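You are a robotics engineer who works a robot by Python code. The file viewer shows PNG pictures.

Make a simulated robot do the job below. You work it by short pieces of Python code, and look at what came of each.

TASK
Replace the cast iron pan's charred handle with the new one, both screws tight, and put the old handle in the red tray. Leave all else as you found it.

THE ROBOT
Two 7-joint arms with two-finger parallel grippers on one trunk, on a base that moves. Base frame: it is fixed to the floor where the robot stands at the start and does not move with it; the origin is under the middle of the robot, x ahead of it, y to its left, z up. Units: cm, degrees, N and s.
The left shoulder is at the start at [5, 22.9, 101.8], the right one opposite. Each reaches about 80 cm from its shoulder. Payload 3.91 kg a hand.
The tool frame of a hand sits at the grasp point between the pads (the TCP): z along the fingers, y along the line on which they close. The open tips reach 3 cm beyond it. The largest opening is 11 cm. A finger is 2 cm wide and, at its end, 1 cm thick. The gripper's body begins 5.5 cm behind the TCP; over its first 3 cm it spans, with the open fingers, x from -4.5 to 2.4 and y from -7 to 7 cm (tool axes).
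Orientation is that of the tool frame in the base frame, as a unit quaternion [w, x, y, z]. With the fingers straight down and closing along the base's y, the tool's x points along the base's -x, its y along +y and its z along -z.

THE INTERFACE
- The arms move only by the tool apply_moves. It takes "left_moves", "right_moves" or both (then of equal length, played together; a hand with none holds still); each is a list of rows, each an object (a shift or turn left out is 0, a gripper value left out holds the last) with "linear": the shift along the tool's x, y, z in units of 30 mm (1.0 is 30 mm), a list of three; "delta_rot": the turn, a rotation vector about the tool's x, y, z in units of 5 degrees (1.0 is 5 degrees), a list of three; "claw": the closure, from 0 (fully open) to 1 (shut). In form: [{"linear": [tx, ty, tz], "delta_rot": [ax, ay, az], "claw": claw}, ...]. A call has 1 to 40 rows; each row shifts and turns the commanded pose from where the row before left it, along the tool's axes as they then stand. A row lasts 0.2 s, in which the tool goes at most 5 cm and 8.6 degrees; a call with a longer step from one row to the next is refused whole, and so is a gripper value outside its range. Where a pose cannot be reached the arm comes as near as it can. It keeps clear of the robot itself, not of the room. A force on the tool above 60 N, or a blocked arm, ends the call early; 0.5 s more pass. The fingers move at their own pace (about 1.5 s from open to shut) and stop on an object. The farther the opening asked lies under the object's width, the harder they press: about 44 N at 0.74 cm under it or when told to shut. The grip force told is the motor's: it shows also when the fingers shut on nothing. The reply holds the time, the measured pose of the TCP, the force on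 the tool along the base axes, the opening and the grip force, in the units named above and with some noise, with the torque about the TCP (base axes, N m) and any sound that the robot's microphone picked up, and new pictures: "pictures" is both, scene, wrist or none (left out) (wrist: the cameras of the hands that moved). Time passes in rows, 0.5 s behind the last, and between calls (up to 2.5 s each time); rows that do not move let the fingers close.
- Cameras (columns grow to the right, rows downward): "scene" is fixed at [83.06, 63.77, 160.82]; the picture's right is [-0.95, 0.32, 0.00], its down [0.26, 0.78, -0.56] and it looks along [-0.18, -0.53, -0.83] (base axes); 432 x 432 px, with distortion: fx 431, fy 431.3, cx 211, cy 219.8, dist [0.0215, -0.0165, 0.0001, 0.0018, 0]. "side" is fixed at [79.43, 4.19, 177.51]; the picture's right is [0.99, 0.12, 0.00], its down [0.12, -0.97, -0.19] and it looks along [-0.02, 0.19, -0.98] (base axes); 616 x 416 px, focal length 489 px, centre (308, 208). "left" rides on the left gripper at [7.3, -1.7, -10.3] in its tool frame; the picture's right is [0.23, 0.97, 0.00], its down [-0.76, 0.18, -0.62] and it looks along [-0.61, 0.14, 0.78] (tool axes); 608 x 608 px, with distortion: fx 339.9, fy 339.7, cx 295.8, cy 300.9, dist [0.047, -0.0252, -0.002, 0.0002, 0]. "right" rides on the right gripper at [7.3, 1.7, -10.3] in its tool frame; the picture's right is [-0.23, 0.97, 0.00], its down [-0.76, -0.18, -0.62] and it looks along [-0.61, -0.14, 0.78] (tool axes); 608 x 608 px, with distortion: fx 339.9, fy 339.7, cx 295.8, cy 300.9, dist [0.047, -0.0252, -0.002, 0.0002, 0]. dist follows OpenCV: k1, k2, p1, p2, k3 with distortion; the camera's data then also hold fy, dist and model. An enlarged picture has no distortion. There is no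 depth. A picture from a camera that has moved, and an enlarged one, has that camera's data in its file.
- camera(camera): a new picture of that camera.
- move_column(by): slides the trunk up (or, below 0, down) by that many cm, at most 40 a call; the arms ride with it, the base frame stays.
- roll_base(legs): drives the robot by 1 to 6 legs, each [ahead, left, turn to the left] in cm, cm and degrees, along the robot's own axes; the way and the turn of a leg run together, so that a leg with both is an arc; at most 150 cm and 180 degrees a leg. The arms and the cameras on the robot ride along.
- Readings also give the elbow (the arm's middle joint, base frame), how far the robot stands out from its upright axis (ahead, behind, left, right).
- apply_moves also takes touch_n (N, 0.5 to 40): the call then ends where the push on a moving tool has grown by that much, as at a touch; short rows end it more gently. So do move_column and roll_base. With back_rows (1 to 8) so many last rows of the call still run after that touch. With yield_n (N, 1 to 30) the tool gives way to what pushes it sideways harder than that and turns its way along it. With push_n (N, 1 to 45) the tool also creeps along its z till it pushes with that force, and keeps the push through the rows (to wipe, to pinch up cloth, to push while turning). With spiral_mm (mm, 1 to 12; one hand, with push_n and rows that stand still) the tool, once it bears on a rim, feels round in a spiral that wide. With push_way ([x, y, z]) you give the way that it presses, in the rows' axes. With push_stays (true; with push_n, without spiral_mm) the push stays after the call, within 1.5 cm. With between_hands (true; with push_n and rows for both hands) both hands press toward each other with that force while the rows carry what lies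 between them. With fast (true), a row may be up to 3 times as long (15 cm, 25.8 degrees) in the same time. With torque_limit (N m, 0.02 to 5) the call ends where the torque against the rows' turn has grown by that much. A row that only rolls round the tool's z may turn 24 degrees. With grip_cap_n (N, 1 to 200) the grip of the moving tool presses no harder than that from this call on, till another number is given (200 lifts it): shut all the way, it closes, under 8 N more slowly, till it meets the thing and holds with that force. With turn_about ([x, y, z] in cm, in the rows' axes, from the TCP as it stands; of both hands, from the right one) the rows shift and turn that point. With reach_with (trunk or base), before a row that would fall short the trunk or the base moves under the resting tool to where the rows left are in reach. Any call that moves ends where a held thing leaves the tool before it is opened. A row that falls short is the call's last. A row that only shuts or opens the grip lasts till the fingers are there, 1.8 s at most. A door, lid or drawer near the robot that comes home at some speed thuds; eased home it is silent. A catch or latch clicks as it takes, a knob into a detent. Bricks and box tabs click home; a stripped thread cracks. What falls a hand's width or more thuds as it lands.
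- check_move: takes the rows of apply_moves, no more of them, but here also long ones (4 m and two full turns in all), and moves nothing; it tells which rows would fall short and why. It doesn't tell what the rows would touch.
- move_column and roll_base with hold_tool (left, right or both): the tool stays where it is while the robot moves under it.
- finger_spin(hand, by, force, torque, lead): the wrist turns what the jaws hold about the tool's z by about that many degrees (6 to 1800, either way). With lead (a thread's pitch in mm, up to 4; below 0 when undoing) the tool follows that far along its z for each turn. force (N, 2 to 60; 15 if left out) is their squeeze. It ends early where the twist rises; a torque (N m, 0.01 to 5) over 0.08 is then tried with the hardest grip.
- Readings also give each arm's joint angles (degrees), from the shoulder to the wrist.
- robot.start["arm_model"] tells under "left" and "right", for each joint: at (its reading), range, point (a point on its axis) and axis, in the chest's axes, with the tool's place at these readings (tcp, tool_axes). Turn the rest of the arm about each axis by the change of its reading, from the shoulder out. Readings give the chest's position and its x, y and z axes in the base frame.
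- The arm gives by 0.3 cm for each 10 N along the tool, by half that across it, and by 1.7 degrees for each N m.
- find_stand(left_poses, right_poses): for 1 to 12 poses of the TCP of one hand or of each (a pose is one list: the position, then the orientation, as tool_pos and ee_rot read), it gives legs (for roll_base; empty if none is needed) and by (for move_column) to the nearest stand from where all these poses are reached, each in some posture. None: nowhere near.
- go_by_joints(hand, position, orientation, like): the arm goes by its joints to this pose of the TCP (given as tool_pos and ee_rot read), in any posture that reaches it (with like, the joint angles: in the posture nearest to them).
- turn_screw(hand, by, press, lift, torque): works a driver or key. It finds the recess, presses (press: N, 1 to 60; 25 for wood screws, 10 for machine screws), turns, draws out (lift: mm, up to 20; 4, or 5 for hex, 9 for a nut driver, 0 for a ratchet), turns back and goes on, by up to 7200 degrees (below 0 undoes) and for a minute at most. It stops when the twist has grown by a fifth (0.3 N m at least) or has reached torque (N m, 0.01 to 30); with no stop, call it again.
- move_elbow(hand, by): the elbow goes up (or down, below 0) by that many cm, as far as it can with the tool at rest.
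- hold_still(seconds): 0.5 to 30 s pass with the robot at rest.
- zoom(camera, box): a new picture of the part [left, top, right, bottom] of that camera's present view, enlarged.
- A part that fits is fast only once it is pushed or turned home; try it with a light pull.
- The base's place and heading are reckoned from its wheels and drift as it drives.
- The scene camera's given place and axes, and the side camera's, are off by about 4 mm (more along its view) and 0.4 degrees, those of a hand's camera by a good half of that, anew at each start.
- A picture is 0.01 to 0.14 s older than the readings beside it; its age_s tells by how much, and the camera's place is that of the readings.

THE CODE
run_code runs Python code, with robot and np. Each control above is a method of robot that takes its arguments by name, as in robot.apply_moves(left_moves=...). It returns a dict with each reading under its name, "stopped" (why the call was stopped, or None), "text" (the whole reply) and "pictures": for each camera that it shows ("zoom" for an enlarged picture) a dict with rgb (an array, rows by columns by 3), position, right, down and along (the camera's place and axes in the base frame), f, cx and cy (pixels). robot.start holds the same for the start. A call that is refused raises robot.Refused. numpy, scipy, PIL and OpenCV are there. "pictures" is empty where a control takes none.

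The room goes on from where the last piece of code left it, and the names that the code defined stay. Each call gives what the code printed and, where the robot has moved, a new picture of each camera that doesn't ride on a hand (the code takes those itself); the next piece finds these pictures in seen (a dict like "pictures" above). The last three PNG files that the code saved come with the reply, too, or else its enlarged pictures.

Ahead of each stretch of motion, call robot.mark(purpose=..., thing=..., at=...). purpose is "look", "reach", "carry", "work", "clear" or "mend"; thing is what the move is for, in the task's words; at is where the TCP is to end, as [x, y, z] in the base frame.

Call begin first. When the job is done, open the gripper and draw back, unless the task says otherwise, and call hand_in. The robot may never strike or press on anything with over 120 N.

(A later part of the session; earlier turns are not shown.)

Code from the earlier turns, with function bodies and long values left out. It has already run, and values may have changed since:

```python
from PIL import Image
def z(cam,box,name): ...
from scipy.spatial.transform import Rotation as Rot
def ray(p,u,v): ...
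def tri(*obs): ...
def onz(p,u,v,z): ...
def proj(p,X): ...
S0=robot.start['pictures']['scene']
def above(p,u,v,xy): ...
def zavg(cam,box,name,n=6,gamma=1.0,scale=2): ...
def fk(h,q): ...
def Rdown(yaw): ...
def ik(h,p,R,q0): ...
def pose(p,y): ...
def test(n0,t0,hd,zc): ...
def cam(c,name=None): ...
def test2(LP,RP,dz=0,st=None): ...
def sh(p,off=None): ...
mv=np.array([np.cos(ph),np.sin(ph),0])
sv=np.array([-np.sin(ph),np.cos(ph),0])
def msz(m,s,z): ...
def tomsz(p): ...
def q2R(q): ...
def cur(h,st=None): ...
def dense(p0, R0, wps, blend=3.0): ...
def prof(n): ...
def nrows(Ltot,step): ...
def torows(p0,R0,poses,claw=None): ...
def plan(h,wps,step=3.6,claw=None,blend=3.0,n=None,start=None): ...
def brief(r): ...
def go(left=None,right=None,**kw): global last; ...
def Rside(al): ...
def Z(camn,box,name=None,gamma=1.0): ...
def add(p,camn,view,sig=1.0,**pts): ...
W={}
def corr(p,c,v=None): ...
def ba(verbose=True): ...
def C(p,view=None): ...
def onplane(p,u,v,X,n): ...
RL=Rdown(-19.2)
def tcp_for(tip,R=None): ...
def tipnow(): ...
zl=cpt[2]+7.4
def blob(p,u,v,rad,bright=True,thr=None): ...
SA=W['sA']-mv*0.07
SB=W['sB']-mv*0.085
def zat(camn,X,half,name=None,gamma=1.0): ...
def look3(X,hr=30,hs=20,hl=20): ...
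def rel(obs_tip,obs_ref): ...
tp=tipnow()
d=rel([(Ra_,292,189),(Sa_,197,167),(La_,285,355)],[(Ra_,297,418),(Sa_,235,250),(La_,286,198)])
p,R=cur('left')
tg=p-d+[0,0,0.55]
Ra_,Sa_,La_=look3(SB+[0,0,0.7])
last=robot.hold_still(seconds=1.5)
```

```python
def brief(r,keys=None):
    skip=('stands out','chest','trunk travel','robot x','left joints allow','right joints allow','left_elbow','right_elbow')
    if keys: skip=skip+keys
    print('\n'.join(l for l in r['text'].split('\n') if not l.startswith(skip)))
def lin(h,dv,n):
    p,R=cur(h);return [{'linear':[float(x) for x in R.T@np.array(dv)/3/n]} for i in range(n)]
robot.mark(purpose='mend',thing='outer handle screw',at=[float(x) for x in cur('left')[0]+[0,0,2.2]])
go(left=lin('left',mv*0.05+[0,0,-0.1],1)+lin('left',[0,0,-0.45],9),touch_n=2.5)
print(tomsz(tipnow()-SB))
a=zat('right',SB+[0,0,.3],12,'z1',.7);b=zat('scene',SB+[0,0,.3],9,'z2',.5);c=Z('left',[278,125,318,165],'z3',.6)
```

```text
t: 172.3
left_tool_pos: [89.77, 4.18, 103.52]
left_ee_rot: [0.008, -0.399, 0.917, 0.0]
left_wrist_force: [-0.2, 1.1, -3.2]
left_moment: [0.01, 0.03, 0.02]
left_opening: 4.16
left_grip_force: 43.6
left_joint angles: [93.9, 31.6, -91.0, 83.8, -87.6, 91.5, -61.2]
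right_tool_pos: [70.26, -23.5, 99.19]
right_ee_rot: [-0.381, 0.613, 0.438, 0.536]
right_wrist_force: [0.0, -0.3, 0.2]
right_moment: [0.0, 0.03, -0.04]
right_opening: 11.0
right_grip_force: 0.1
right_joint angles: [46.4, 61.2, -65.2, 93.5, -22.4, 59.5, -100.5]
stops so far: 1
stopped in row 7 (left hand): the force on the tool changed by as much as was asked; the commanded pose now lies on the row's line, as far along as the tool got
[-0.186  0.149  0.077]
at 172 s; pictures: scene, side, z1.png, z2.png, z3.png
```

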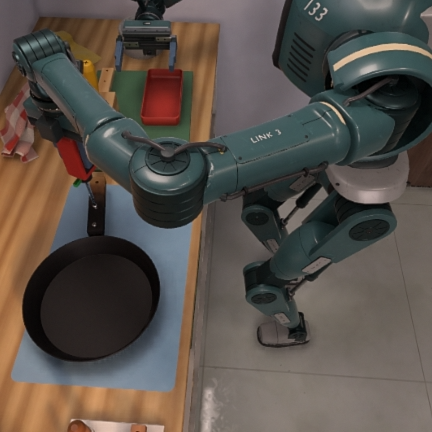

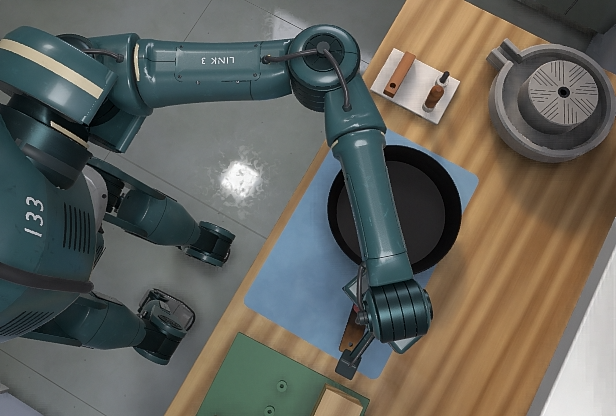

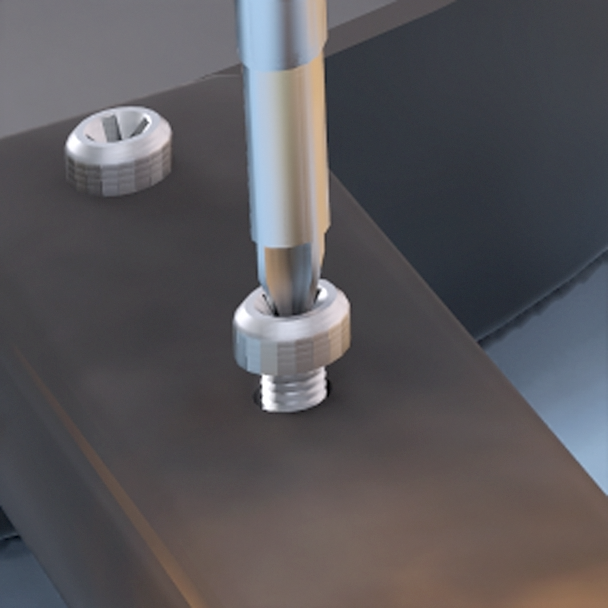

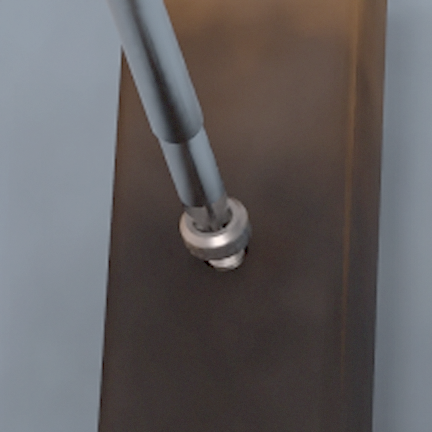

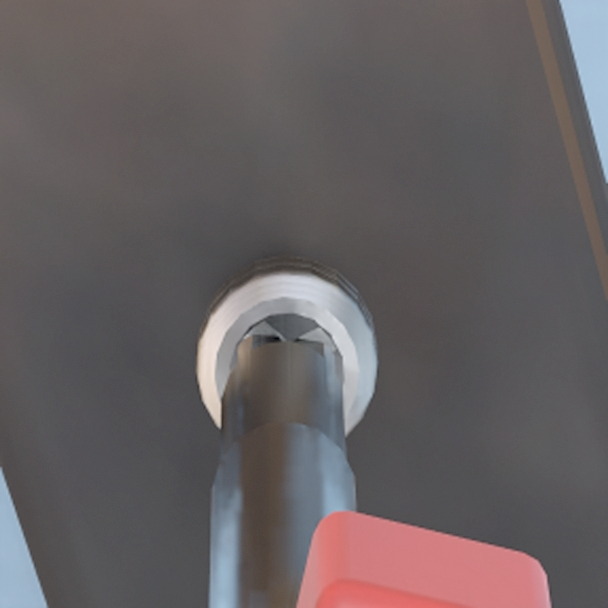

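```python
SEAT=tipnow()
go(left=lin('left',[0,0,0.7],7))
print(tomsz(tipnow()-SB))
a=zat('right',SB+[0,0,.3],12,'z1',.7);b=zat('scene',SB+[0,0,.3],9,'z2',.5);c=Z('left',[278,125,318,165],'z3',.6)
```

```text
t: 174.2
left_tool_pos: [89.64, 4.17, 104.24]
left_ee_rot: [0.008, -0.399, 0.917, 0.0]
left_wrist_force: [-0.3, 0.0, -3.3]
left_moment: [0.0, 0.0, -0.03]
left_opening: 4.16
left_grip_force: 43.4
left_joint angles: [94.5, 31.7, -90.6, 83.8, -87.2, 92.3, -61.2]
right_tool_pos: [70.26, -23.5, 99.19]
right_ee_rot: [-0.381, 0.613, 0.438, 0.536]
right_wrist_force: [-0.4, 1.1, 0.2]
right_moment: [0.0, 0.0, 0.02]
right_opening: 11.0
right_grip_force: 0.1
right_joint angles: [46.4, 61.2, -65.2, 93.5, -22.3, 59.5, -100.5]
stops so far: 1
[-0.306  0.097  0.797]
at 174 s; pictures: scene, side, z1.png, z2.png, z3.png
```

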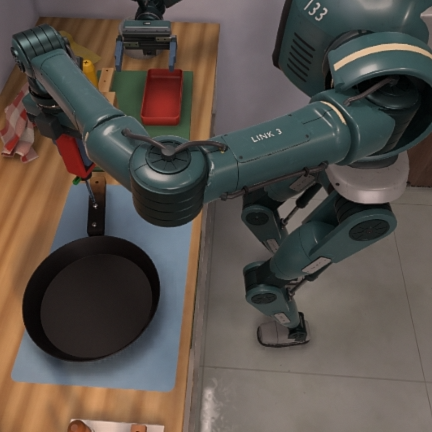

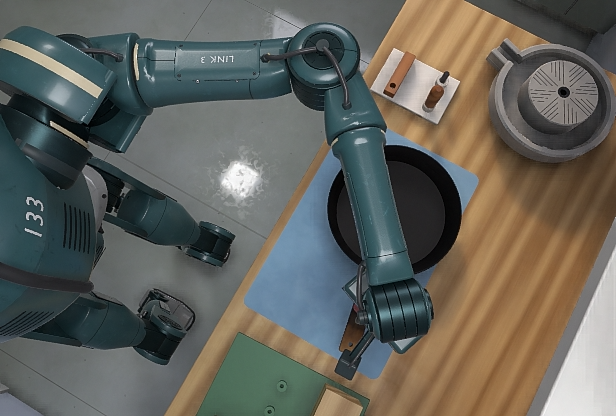

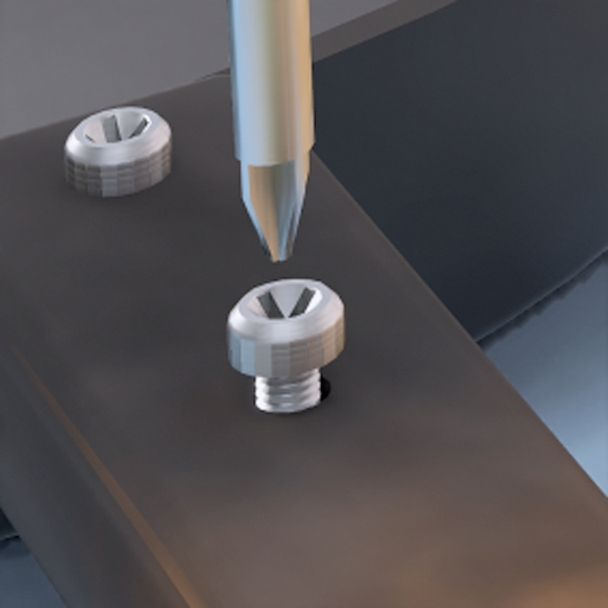

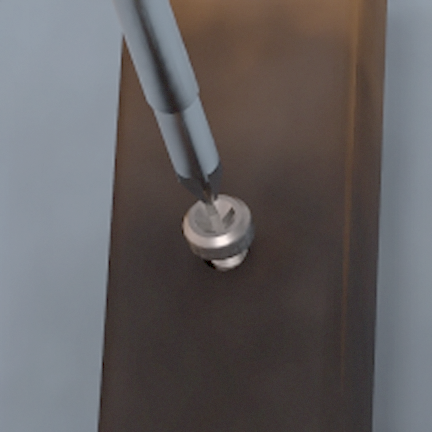

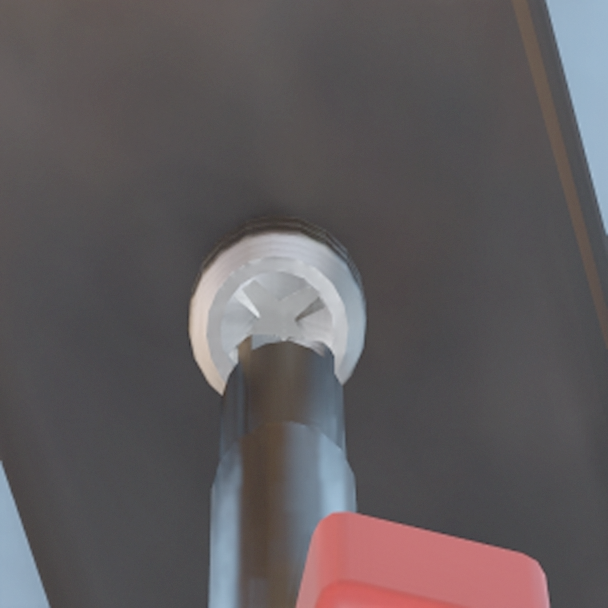

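```python
Rn,Sn,Ln=a,b,c
Rt=zat('right',SB+[0,0,1],30);St=zat('scene',SB+[0,0,1],20)
def anch(p,X,u,v):
    q=C(p);e=np.array([u,v])-proj(q,X);q['cx']+=e[0];q['cy']+=e[1];return q
qt=anch(Rt,SA,181,245);Bt,e=tri((qt,294.5,389),(C(St),230,251));print('tight',tomsz(Bt),e)
qn=anch(Rn,SA,117.5,128)
for nm,r_,s_ in [('head now',(286,299.5),(218,213.5)),('tip now',(280,260),(210.5,203)),('head seated',(292.5,297),(214,215)),('hole',(292,394),(224,252))]:
    X,e=tri((qn,*r_),(C(Sn),*s_));print(nm,tomsz(X-Bt),e)
print(Rn['f'],Sn['f'],Rt['f'],St['f'])
print('head dia',117/Rn['f']*((SB-Rn['position'])@Rn['along']),'shank',66/Rn['f']*((SB-Rn['position'])@Rn['along']),'hole',78/Rn['f']*((SB-Rn['position'])@Rn['along']))
Image.fromarray((255*(Rn['rgb']/255.)**.6).astype(np.uint8)[220:440,180:400]).resize((880,880),Image.BICUBIC).save('z1.png')
Image.fromarray((255*(Sn['rgb']/255.)**.45).astype(np.uint8)[170:280,170:280]).resize((880,880),Image.BICUBIC).save('z2.png')
```

```text
tight [83.611 33.551 86.018] [0.003, 0.003]
head now [-0.04  -0.055  0.427] [0.01, 0.01]
tip now [-0.043  0.005  0.744] [0.014, 0.014]
head seated [ 0.014 -0.032  0.423] [0.012, 0.012]
hole [ 0.024  0.004 -0.405] [0.022, 0.022]
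5271.4 6749.1 3472.8 4664.1
head dia 0.958921146847959 shank 0.5409298777091051 hole 0.639280764565306
at 174 s; pictures: z1.png, z2.png
```

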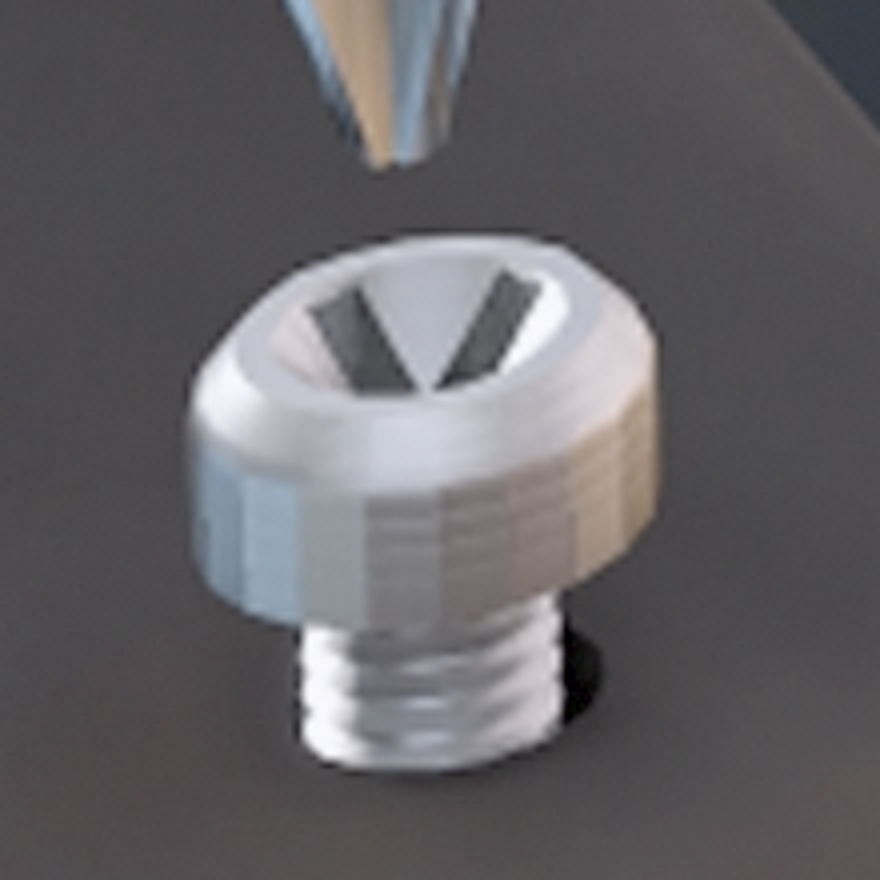

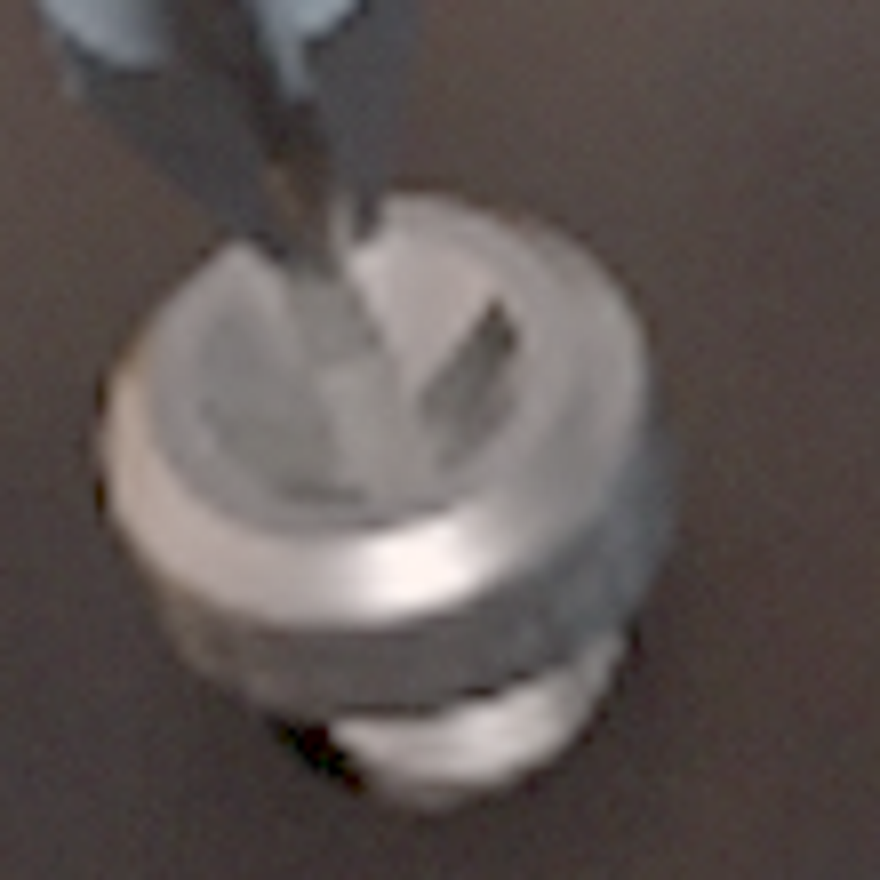

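```python
def Rtilt(yaw,t):
    return Rdown(yaw)@Rot.from_euler('y',t,degrees=True).as_matrix()
def ikw(h,p,R,shift=0,dz=0,q0=None):
    B=np.array(last['chest position'])+sv*shift+[0,0,dz];Rb_=np.array(last['chest axes']).T
    q0=np.array([74,0,-90,50,-100,80,-50.]) if q0 is None else np.array(q0,float)
    return ik(h,Rb_.T@(np.array(p)-B),Rb_.T@R,q0)
for shift,dz in [(0,0),(0,-6),(3,-5),(6,0),(10,0),(10,-4),(12,0)]:
    print('shift',shift,'dz',dz)
    for yaw in(-102,-135):
        for t in range(0,45,3):
            R=Rtilt(yaw,t);q,e=ikw('right',SA+[0,0,.2]-R[:,2]*2.5,R,shift,dz)
            if e<.02 and q[3]>24 and q[1]>-21.5:print('  A yaw',yaw,'tilt',t,q.round());break
    for t in(0,10):
        R=Rtilt(-135,t);q,e=ikw('right',msz(88.7,-15.9,84)-R[:,2]*2.5,R,shift,dz);print('  newA',t,q.round(),round(e,2))
    for zz in(99.2,106.5):
        q,e=ikw('left',msz(87,12.75,zz),RL,shift,dz,[90,-8,-96,41,-85,86,-129]);print('  left block',q.round(),round(e,2))
f1=Z('right',[400,160,540,300],'z1',.7);f2=Z('right',[90,220,230,360],'z2',.7)
```

```text
shift 0 dz 0
  A yaw -102 tilt 30 [ 69. -19. -77.  28. -90.  64. -59.]
  A yaw -135 tilt 18 [  72.  -20.  -87.   37. -106.   65.   -7.]
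  newA 0 [ 73.  38. -86.  54. -97.  77. -49.] 0.0
  newA 10 [ 70.  43. -81.  56. -92.  72. -53.] 0.0
  left block [  90.   -9.  -96.   40.  -85.   86. -130.] 0.0
  left block [  97.  -10.  -93.   39.  -82.   93. -131.] 0.0
shift 0 dz -6
  A yaw -102 tilt 24 [ 77. -19. -79.  32. -92.  72. -50.]
  A yaw -135 tilt 15 [  79.  -21.  -84.   38. -102.   73.   -6.]
  newA 0 [ 79.  41. -85.  59. -96.  83. -46.] 0.0
  newA 10 [ 75.  46. -80.  62. -91.  78. -50.] 0.0
  left block [  96.   -9.  -93.   40.  -83.   92. -131.] 0.0
  left block [ 103.  -13.  -91.   32.  -80.   99. -134.] 0.0
shift 3 dz -5
  A yaw -102 tilt 15 [ 78. -19. -82.  34. -95.  76. -47.]
  A yaw -135 tilt 9 [  79.  -20.  -86.   37. -101.   78.   -8.]
  newA 0 [ 78.  42. -85.  55. -96.  82. -51.] 0.0
  newA 10 [ 74.  46. -80.  57. -90.  77. -55.] 0.0
  left block [  95.  -18.  -94.   27.  -83.   92. -134.] 0.0
  left block [ 102.  -23.  -91.   16.  -82.   99. -140.] 0.08
shift 6 dz 0
  A yaw -102 tilt 6 [ 75. -21. -88.  29. -99.  77. -48.]
  A yaw -135 tilt 6 [  75.  -18.  -88.   37. -103.   76.   -9.]
  newA 0 [ 73.  40. -85.  45. -95.  77. -59.] 0.0
  newA 10 [ 70.  44. -79.  47. -89.  73. -64.] 0.0
  left block [  88.  -23.  -90.   22.  -91.   88. -135.] 0.94
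  left block [  96.  -23.  -90.   21.  -86.   93. -135.] 1.12
shift 10 dz 0
  A yaw -102 tilt 0 [  76.  -15.  -91.   39. -101.   81.  -43.]
  A yaw -135 tilt 0 [  75.  -15.  -89.   39. -102.   82.  -10.]
  newA 0 [ 73.  39. -84.  37. -94.  77. -67.] 0.0
  newA 10 [ 70.  42. -78.  37. -88.  74. -73.] 0.0
  left block [  88.  -23.  -90.   27.  -92.   85. -130.] 3.25
  left block [  96.  -23.  -90.   26.  -85.   90. -130.] 3.41
shift 10 dz -4
  A yaw -102 tilt 0 [  80.  -13.  -89.   44. -100.   85.  -41.]
  A yaw -135 tilt 0 [  79.  -13.  -88.   44. -101.   86.   -8.]
  newA 0 [ 77.  42. -84.  42. -94.  81. -64.] 0.0
  newA 10 [ 74.  46. -78.  43. -88.  78. -70.] 0.0
  left block [  93.  -23.  -90.   27.  -88.   88. -130.] 3.26
  left block [ 101.  -23.  -90.   26.  -82.   93. -130.] 3.76
shift 12 dz 0
  A yaw -102 tilt 0 [  76.  -10.  -91.   46. -101.   82.  -41.]
  A yaw -135 tilt 0 [  75.  -10.  -89.   46. -103.   82.   -8.]
  newA 0 [ 73.  38. -83.  30. -93.  77. -72.] 0.0
  newA 10 [ 71.  41. -77.  30. -87.  75. -79.] 0.0
  left block [  88.  -23.  -90.   29.  -92.   84. -128.] 4.48
  left block [  96.  -23.  -90.   29.  -85.   89. -128.] 4.63
at 174 s; pictures: z1.png, z2.png
```

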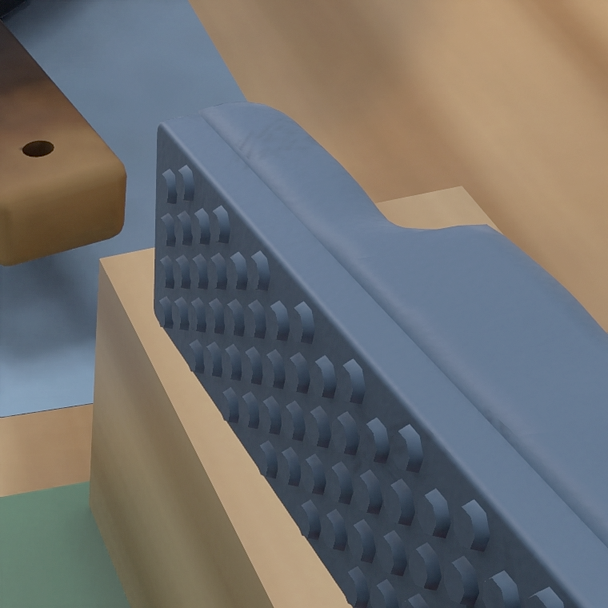

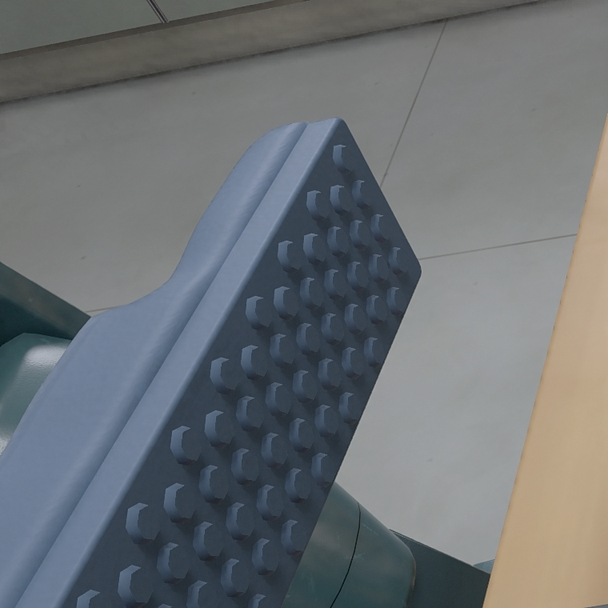

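```python
p,R=cur('left');tp=tipnow();Ry=Rdown(47.0)
tA=tp+(SA-SB)+mv*0.04+[0,0,-0.15]
robot.mark(purpose='reach',thing='inner handle screw',at=[float(x) for x in tcp_for(tA,Ry)])
go(left=plan('left',[(tcp_for((tp+tA)/2+[0,0,0.8],Ry),Ry),(tcp_for(tA,Ry),Ry)],step=1.4,blend=2))
print(tomsz(tipnow()-tA))
Ra_=zat('right',SB+[0,0,1.0],12,'z1',.7);Sa_=zat('scene',SA+[0,0,.3],9,'z2',.5);La_=Z('left',[278,125,318,165],'z3',.6)
```

```text
t: 175.7
left_tool_pos: [91.01, 8.63, 104.11]
left_ee_rot: [0.001, -0.4, 0.917, 0.0]
left_wrist_force: [0.1, -1.0, -3.9]
left_moment: [-0.01, 0.03, -0.01]
left_opening: 4.16
left_grip_force: 43.8
left_joint angles: [94.1, 38.5, -90.2, 86.1, -87.1, 92.5, -65.7]
right_tool_pos: [70.26, -23.5, 99.19]
right_ee_rot: [-0.381, 0.613, 0.439, 0.535]
right_wrist_force: [0.1, 0.3, 0.0]
right_moment: [-0.01, 0.02, -0.03]
right_opening: 11.0
right_grip_force: 0.0
right_joint angles: [46.4, 61.2, -65.2, 93.5, -22.3, 59.5, -100.5]
stops so far: 1
[ 0.151 -0.065  0.021]
at 176 s; pictures: scene, side, z1.png, z2.png, z3.png
```

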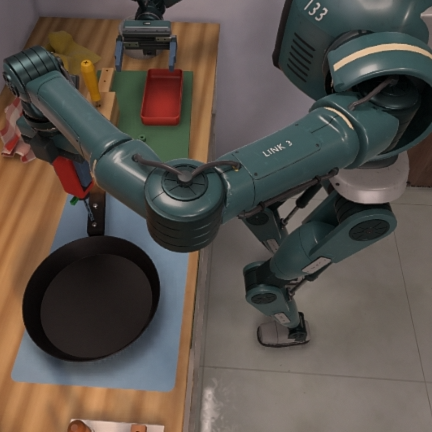

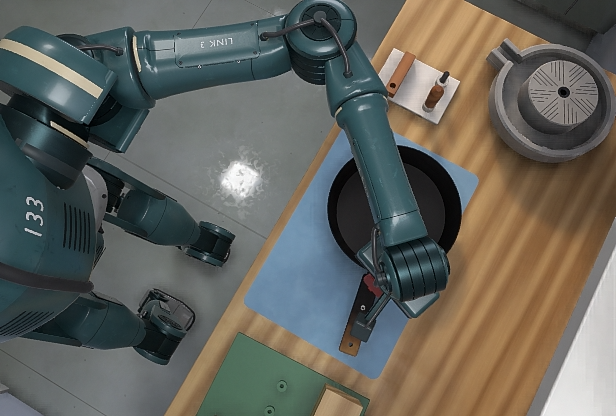

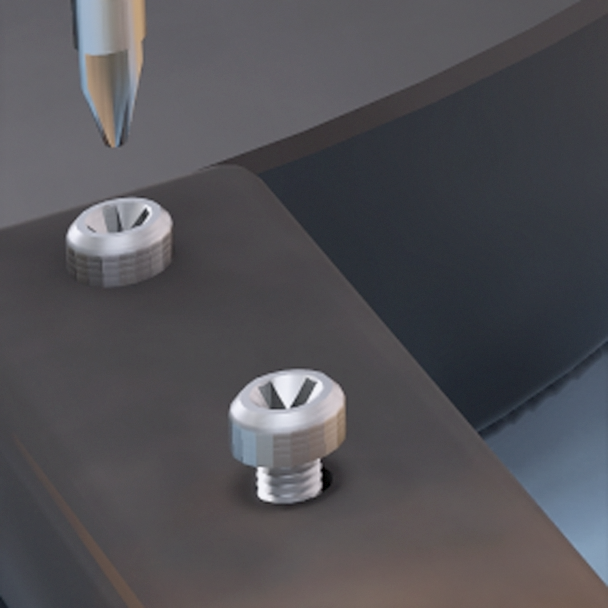

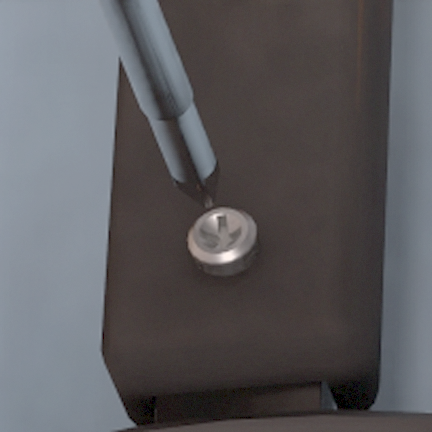

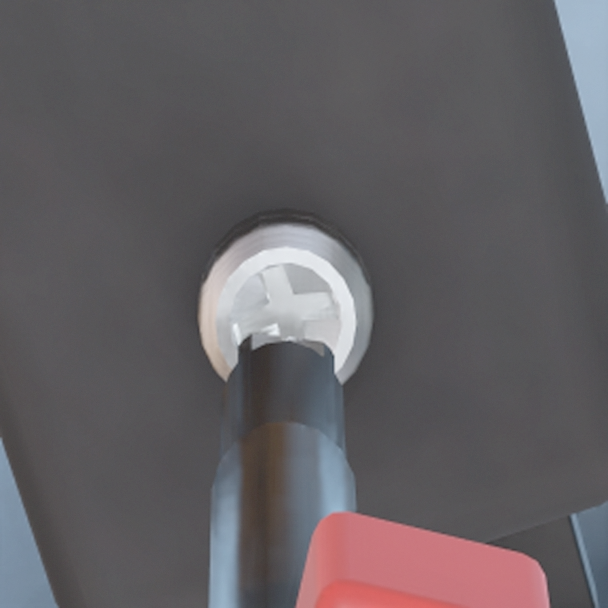

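```python
At,e=tri((anch(Ra_,SA,118.5,218),118.5,218),(C(Sa_),221,232));print('A tight',tomsz(At),e)
robot.mark(purpose='work',thing='inner handle screw',at=[float(x) for x in tcp_for(SA,Ry)])
last=robot.turn_screw(hand='left',by=-3600,press=12,lift=4);brief(last)
print(tomsz(tipnow()-SA))
Ra_=zat('right',SB+[0,0,1.0],12,'z1',.7);Sa_=zat('scene',SA+[0,0,.3],9,'z2',.5);La_=Z('left',[278,125,318,165],'z3',.6)
```

```text
A tight [83.088 38.129 86.004] [0.003, 0.003]
t: 254.7
left_tool_pos: [90.81, 8.59, 103.52]
left_ee_rot: [0.004, -0.398, 0.917, 0.003]
left_wrist_force: [-0.4, -0.7, -3.9]
left_moment: [0.0, 0.01, -0.01]
left_opening: 4.16
left_grip_force: 44.1
left_joint angles: [92.9, 38.3, -89.2, 86.3, -88.4, 93.1, -65.3]
right_tool_pos: [70.26, -23.5, 99.2]
right_ee_rot: [-0.38, 0.614, 0.438, 0.536]
right_wrist_force: [0.8, -0.2, -0.6]
right_moment: [-0.01, 0.0, 0.03]
right_opening: 11.0
right_grip_force: 0.1
right_joint angles: [46.4, 61.2, -65.2, 93.6, -22.3, 59.5, -100.5]
stops so far: 1
turned: 0.0
stopped: it comes no further out
[-0.285  0.077  0.08 ]
at 255 s; pictures: scene, side, z1.png, z2.png, z3.png
```

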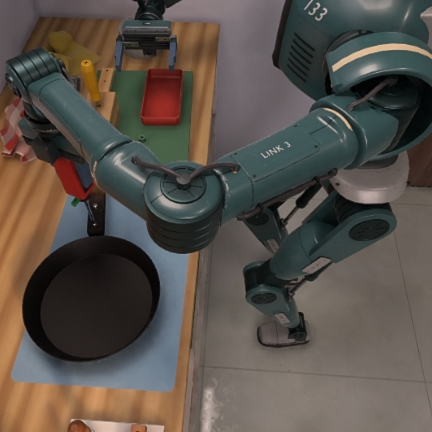

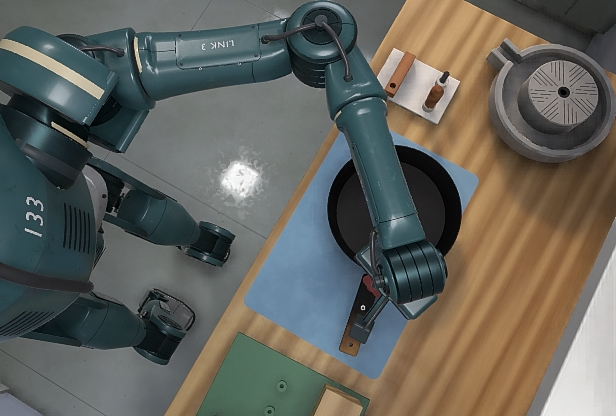

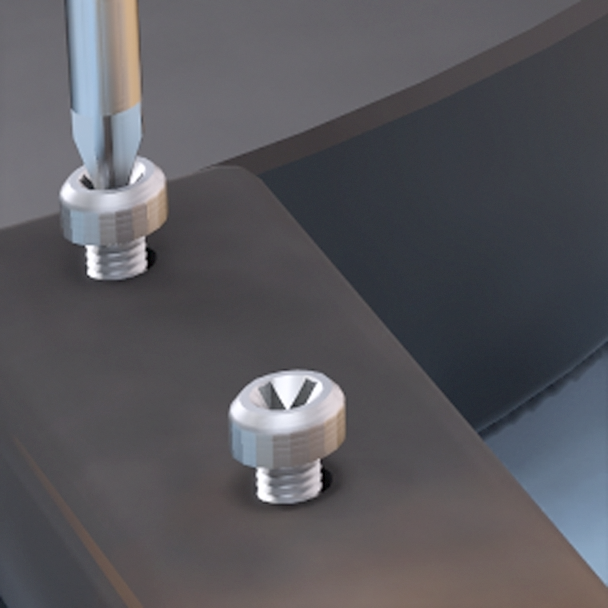

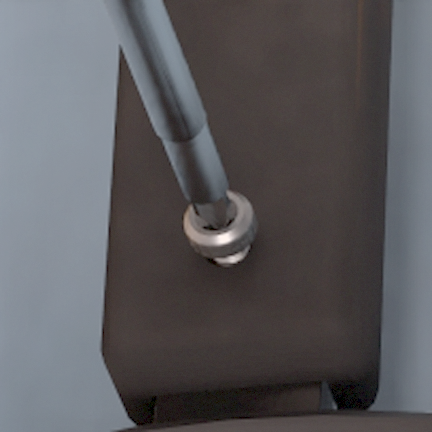

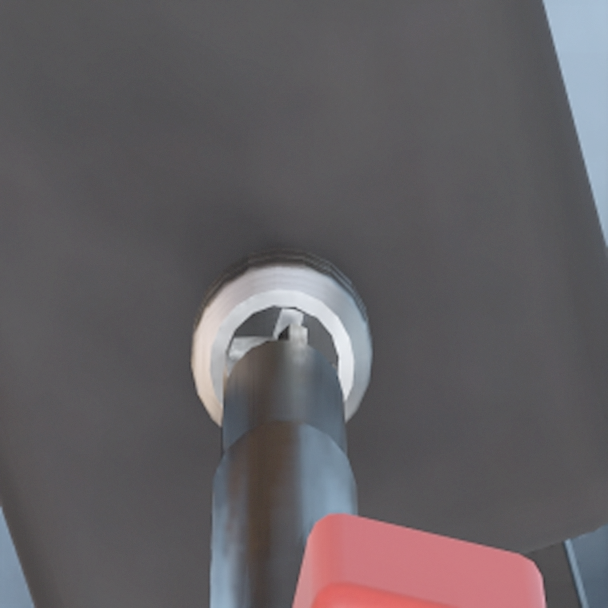

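```python
robot.mark(purpose='clear',thing='inner handle screw',at=[float(x) for x in cur('left')[0]+[0,0,3.5]])
go(left=lin('left',mv*0.06+[0,0,0.3],2)+lin('left',[0,0,1.2],3)+lin('left',[0,0,2.0],2))
Ra_=zat('right',SB+[0,0,2.0],30,'z1',.7)
```

```text
t: 256.5
left_tool_pos: [90.9, 8.66, 107.19]
left_ee_rot: [0.005, -0.398, 0.917, 0.002]
left_wrist_force: [0.0, 0.0, -3.1]
left_moment: [-0.02, -0.02, 0.02]
left_opening: 4.16
left_grip_force: 43.7
left_joint angles: [96.0, 37.7, -87.5, 85.2, -86.3, 96.9, -65.6]
right_tool_pos: [70.26, -23.5, 99.18]
right_ee_rot: [-0.381, 0.614, 0.438, 0.535]
right_wrist_force: [-0.2, -0.2, 0.3]
right_moment: [0.02, -0.07, 0.03]
right_opening: 11.0
right_grip_force: 0.1
right_joint angles: [46.4, 61.2, -65.2, 93.5, -22.3, 59.5, -100.5]
stops so far: 1
at 257 s; pictures: scene, side, z1.png
```

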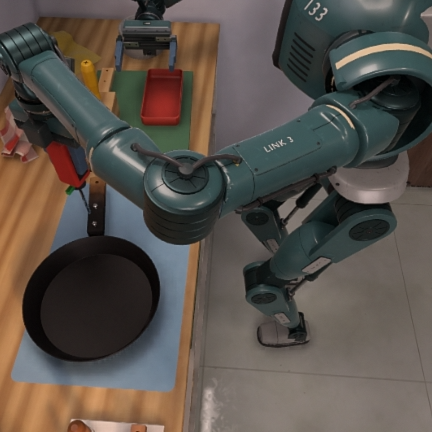

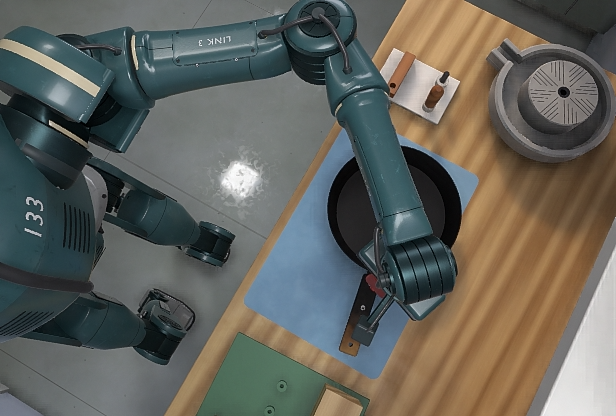

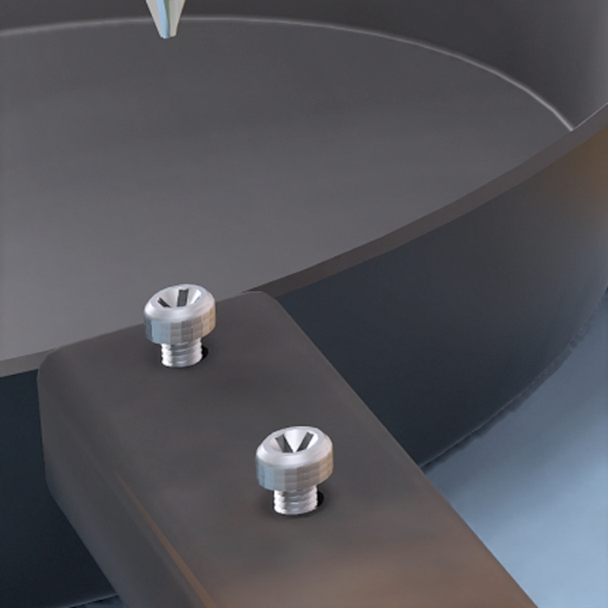

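```python
pr,Rr=cur('right');mpad=pr@mv+5.5;cs=(pr+Rr[:,2]*1.8)@sv;print(mpad,cs)
ll=plan('left',[(msz(76,cs+10,zl),RL),(msz(mpad-4.0,cs,zl),RL)],step=3.4,blend=3)
robot.mark(purpose='reach',thing="screwdriver's direction bar",at=[float(x) for x in msz(mpad-4.0,cs,zl)])
go(left=ll)
p,R=cur('left');print(tomsz(p))
tg=msz(mpad-2.18,cs,zl)
robot.mark(purpose='work',thing="screwdriver's direction bar",at=[float(x) for x in tg])
go(left=plan('left',[(tg,R)],step=0.3),touch_n=9)
stL=(tg,R)
print(tomsz(cur('left')[0]),tomsz(cur('right')[0]))
L9=cam('left');R9=cam('right')
```

```text
79.58024997124214 2.6962414716768484
t: 260.1
left_tool_pos: [72.18, -22.56, 106.1]
left_ee_rot: [0.001, 0.164, 0.986, 0.002]
left_wrist_force: [0.5, 0.5, -2.8]
left_moment: [0.01, 0.0, -0.01]
left_opening: 4.16
left_grip_force: 44.3
left_joint angles: [95.1, -16.6, -86.4, 55.7, -87.2, 94.7, -106.9]
right_tool_pos: [70.26, -23.51, 99.19]
right_ee_rot: [-0.381, 0.613, 0.437, 0.536]
right_wrist_force: [-0.3, 0.0, 0.6]
right_moment: [0.01, 0.02, -0.01]
right_opening: 11.0
right_grip_force: 0.1
right_joint angles: [46.4, 61.2, -65.2, 93.5, -22.4, 59.5, -100.5]
stops so far: 1
[ 75.584   2.432 106.1  ]
t: 262.5
left_tool_pos: [74.07, -22.76, 106.0]
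left_ee_rot: [0.001, 0.164, 0.986, 0.002]
left_wrist_force: [-0.7, 0.1, -4.0]
left_moment: [-0.01, -0.01, 0.01]
left_opening: 4.16
left_grip_force: 44.0
left_joint angles: [95.2, -17.9, -86.6, 49.9, -87.5, 94.7, -111.3]
right_tool_pos: [70.25, -23.51, 99.18]
right_ee_rot: [-0.381, 0.613, 0.437, 0.536]
right_wrist_force: [-0.4, -0.8, -0.5]
right_moment: [-0.01, 0.01, -0.01]
right_opening: 11.0
right_grip_force: 0.0
right_joint angles: [46.4, 61.2, -65.2, 93.6, -22.3, 59.5, -100.5]
heard: click
stops so far: 1
[ 77.435   2.865 106.   ] [74.074  0.901 99.18 ]
at 263 s; pictures: scene, side, left.png, right.png
```

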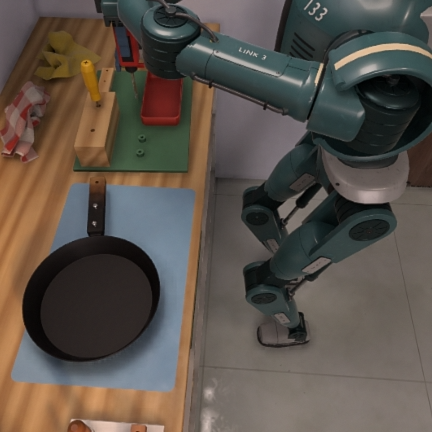

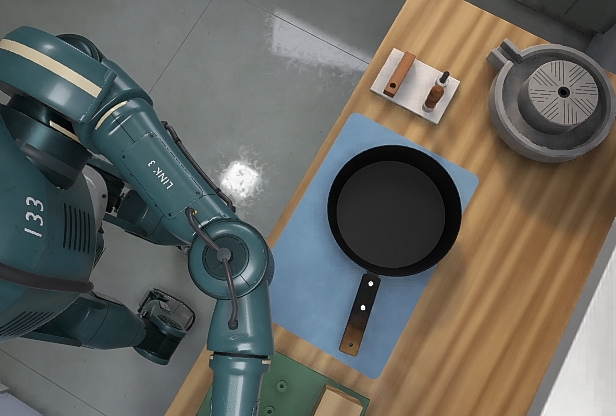

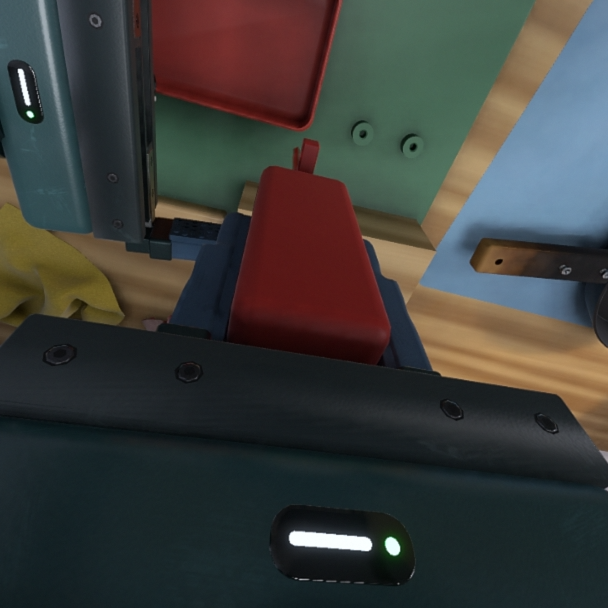

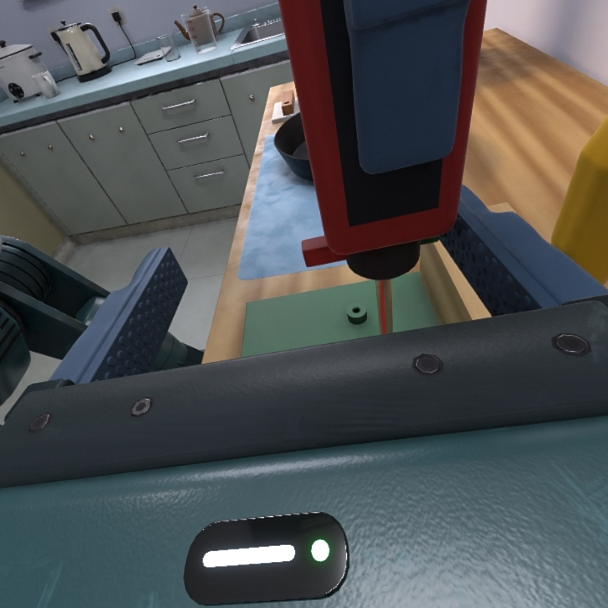

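```python
Dref=Z('side',[335,268,395,328],'z1',.6);Dref2=Z('side',[310,260,420,370]);Sref=Z('scene',[74,196,118,240],'z2',.5);Sref2=Z('scene',[60,170,132,242])
L9a=Z('left',[340,100,440,200])
for yaw in(-102,-120,-135):
  for nm,X in(('B',Bt),('A',At)):
    for t in range(0,45,2):
        R=Rtilt(yaw,t);q,e=ikw('right',X+[0,0,.2]-R[:,2]*2.6,R)
        if e<.02 and q[3]>26 and q[1]>-21:print(nm,'yaw',yaw,'tilt',t,q.round());break
def segd(a,b,c,d):
    t=np.linspace(0,1,60)[:,None];P1=a+(b-a)*t;P2=c+(d-c)*np.linspace(0,1,200)[:,None];return np.linalg.norm(P1[:,None]-P2[None],axis=2).min()
B0=np.array(last['chest position']);Rb_=np.array(last['chest axes']).T
for pk in [(64,57,108),(60,55,107),(62,62,107),(70,62,107),(58,48,107),(60,66,106)]:
    q,e=ikw('left',msz(*pk),RL,q0=[96,70,-85,120,-85,97,-130]);pts=[Rb_@x+B0 for x in fk('left',q)[2]]
    out=[]
    for X in(Bt,W['nB']):
        out.append([round(segd(a,b,S0['position'],X),1) for a,b in((pts[1],pts[3]),(pts[3],pts[5]),(pts[5],msz(*pk)-[0,0,17]))])
    print(pk,q.round(),round(e,2),tomsz(pts[3]).round(),out)
```

```text
B yaw -102 tilt 14 [ 74. -19. -84.  29. -96.  73. -51.]
A yaw -102 tilt 30 [ 69. -19. -77.  28. -90.  64. -59.]
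B yaw -120 tilt 10 [  74.  -20.  -87.   32. -100.   73.  -28.]
A yaw -120 tilt 20 [  72.  -20.  -85.   34. -100.   64.  -28.]
B yaw -135 tilt 8 [  75.  -21.  -88.   32. -102.   74.  -12.]
A yaw -135 tilt 18 [  72.  -20.  -87.   37. -106.   65.   -7.]
(64, 57, 108) [  98.   88.  -83.  123.  -82.  102. -144.] 0.0 [ 39.  72. 120.] [[np.float64(31.2), np.float64(7.8), np.float64(7.4)], [np.float64(33.9), np.float64(9.0), np.float64(9.0)]]
(60, 55, 107) [  98.   93.  -83.  132.  -81.  101. -140.] 0.0 [ 36.  73. 120.] [[np.float64(33.5), np.float64(12.1), np.float64(11.9)], [np.float64(35.1), np.float64(11.5), np.float64(11.5)]]
(62, 62, 107) [  97.   97.  -84.  121.  -84.  101. -155.] 0.0 [ 35.  73. 120.] [[np.float64(34.9), np.float64(7.4), np.float64(7.4)], [np.float64(35.7), np.float64(12.9), np.float64(12.9)]]
(70, 62, 107) [  96.   83.  -85.  105.  -86.  100. -157.] 0.0 [ 42.  72. 121.] [[np.float64(28.3), np.float64(0.2), np.float64(0.2)], [np.float64(32.0), np.float64(11.8), np.float64(11.8)]]
(58, 48, 107) [  98.   85.  -83.  142.  -77.   99. -122.] 0.0 [ 41.  72. 121.] [[np.float64(29.4), np.float64(17.6), np.float64(16.8)], [np.float64(32.7), np.float64(12.6), np.float64(12.6)]]
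(60, 66, 106) [  96.  103.  -85.  118.  -86.  100. -164.] 0.0 [ 31.  72. 119.] [[np.float64(37.0), np.float64(9.6), np.float64(9.6)], [np.float64(36.0), np.float64(16.5), np.float64(16.5)]]
at 263 s; pictures: z1.png, z2.png
```

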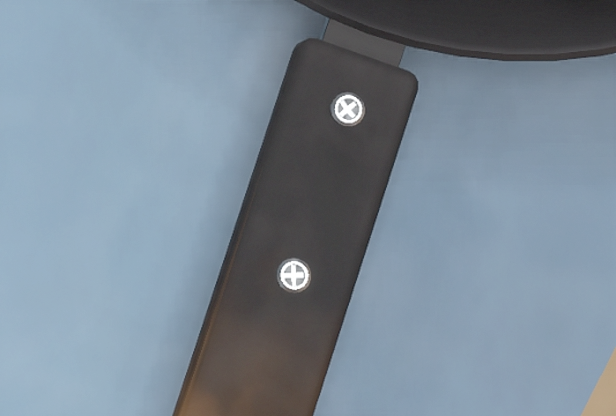

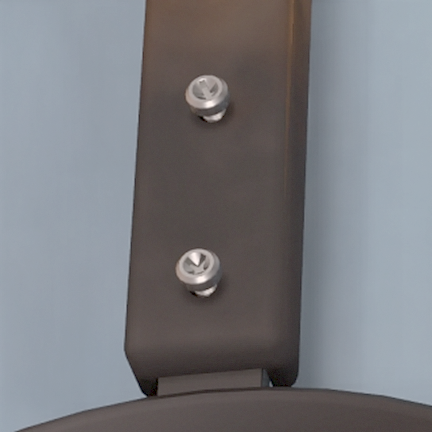

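```python
PARK=msz(60,56,107)
RpB=Rtilt(-130,12);GB=np.array([-0.2,0,2.67])
hB=Bt+[0,0,0.17]-mv*0.035-sv*0.04
tB=hB-RpB@GB
ll=plan('left',[(msz(75.6,6,106.2),RL),(msz(73,16,106.5),RL),(PARK,RL)],step=4.2,start=stL)
rr=plan('right',[(msz(75.5,18,98),Rtilt(-118,42)),(tB+[0,0,6],RpB),(tB+[0,0,2.0],RpB)],step=3.6,claw=1-2.4/11,blend=4)
rr=[{}]*6+rr;n=max(len(ll),len(rr));print(len(ll),len(rr))
print(robot.check_move(left_moves=ll+[{}]*(n-len(ll)),right_moves=rr+[{}]*(n-len(rr)))['text'])
def replay(h,rows,start=None):
    p,R=start or cur(h);out=[]
    for r_ in rows:
        p=p+R@np.array(r_.get('linear',[0,0,0]))*3;R=R@Rot.from_rotvec(np.radians(np.array(r_.get('delta_rot',[0,0,0]))*5.)).as_matrix();out.append((p,R))
    return out
for (a_,_),(b_,Rb2) in zip(replay('left',ll+[{}]*(n-len(ll))),replay('right',rr+[{}]*(n-len(rr)))):print(tomsz(a_).round(1),tomsz(b_).round(1),tomsz(b_-Rb2[:,2]*19).round(1))
```

```text
17 21
every row is in reach
[ 77.    3.7 106. ] [74.1  0.9 99.2] [ 74.1 -17.9 101.7]
[ 76.    5.5 106. ] [74.1  0.9 99.2] [ 74.1 -17.9 101.7]
[ 75.1   8.4 106.1] [74.1  0.9 99.2] [ 74.1 -17.9 101.7]
[ 74.1  12.2 106.2] [74.1  0.9 99.2] [ 74.1 -17.9 101.7]
[ 73.   16.1 106.3] [74.1  0.9 99.2] [ 74.1 -17.9 101.7]
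[ 71.8  19.9 106.4] [74.1  0.9 99.2] [ 74.1 -17.9 101.7]
[ 70.6  23.7 106.4] [74.1  1.6 99.1] [ 74.1 -17.1 102.2]
[ 69.3  27.6 106.5] [74.3  3.1 99. ] [ 74.  -15.4 103.3]
[ 68.1  31.4 106.5] [74.4  5.3 98.9] [ 73.8 -12.8 104.7]
[ 66.9  35.2 106.6] [74.7  8.2 98.7] [ 73.7  -9.  106.7]
[ 65.6  39.  106.6] [74.9 11.1 98.5] [ 73.6  -5.  108.5]
[ 64.4  42.8 106.7] [75.2 14.  98.3] [ 73.5  -0.8 110.1]
[ 63.1  46.6 106.7] [75.6 16.9 98. ] [ 73.7   3.7 111.5]
[ 61.9  50.4 106.8] [76.6 19.9 97.6] [ 74.6   8.3 112.5]
[ 61.   53.3 106.8] [78.1 22.9 97. ] [ 76.  13. 113.]
[ 60.3  55.2 106.8] [79.7 26.  96.3] [ 77.7  17.8 113.4]
[ 60.   56.2 106.9] [81.3 29.  95.7] [ 79.5  22.7 113.5]
[ 60.   56.2 106.9] [82.8 32.  95. ] [ 81.3  27.6 113.4]
[ 60.   56.2 106.9] [83.4 33.1 93.4] [ 82.   29.4 112. ]
[ 60.   56.2 106.9] [83.4 33.2 91.7] [ 82.   29.5 110.3]
[ 60.   56.2 106.9] [83.4 33.2 90.8] [ 82.   29.5 109.4]
at 263 s; pictures: scene, side
```

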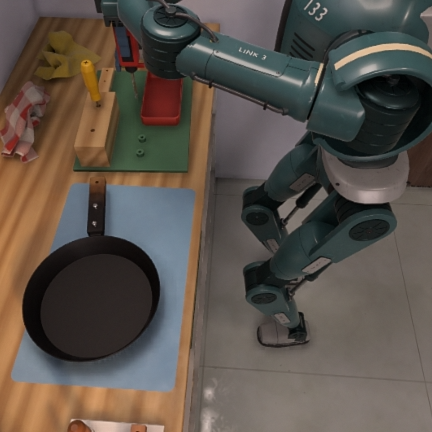

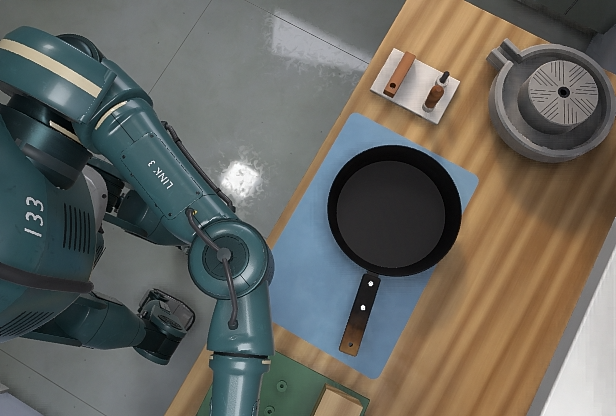

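```python
robot.mark(purpose='reach',thing='outer handle screw',at=[float(x) for x in tB])
go(left=ll,right=rr)
p,R=cur('right');print(tomsz(p+R@GB-hB))
R10=cam('right');R10a=zat('right',hB,50,'z1',.6);S10=zat('scene',hB+[0,0,1],25,'z2',.5)
```

```text
t: 267.2
left_tool_pos: [75.21, 33.31, 106.92]
left_ee_rot: [-0.001, 0.17, 0.985, -0.001]
left_wrist_force: [0.8, 0.0, -3.2]
left_moment: [0.02, 0.0, 0.0]
left_opening: 4.16
left_grip_force: 43.7
left_joint angles: [90.0, 94.5, -76.4, 130.7, -80.9, 100.3, -142.9]
right_tool_pos: [89.75, 3.94, 90.79]
right_ee_rot: [-0.042, 0.901, 0.421, 0.095]
right_wrist_force: [0.5, -0.6, -0.9]
right_moment: [0.01, 0.01, 0.01]
right_opening: 2.36
right_grip_force: 0.0
right_joint angles: [84.1, -16.6, -106.3, 41.2, -80.2, 64.5, -12.8]
stops so far: 1
[0.023 0.055 1.948]
at 267 s; pictures: scene, side, right.png, z1.png, z2.png
```

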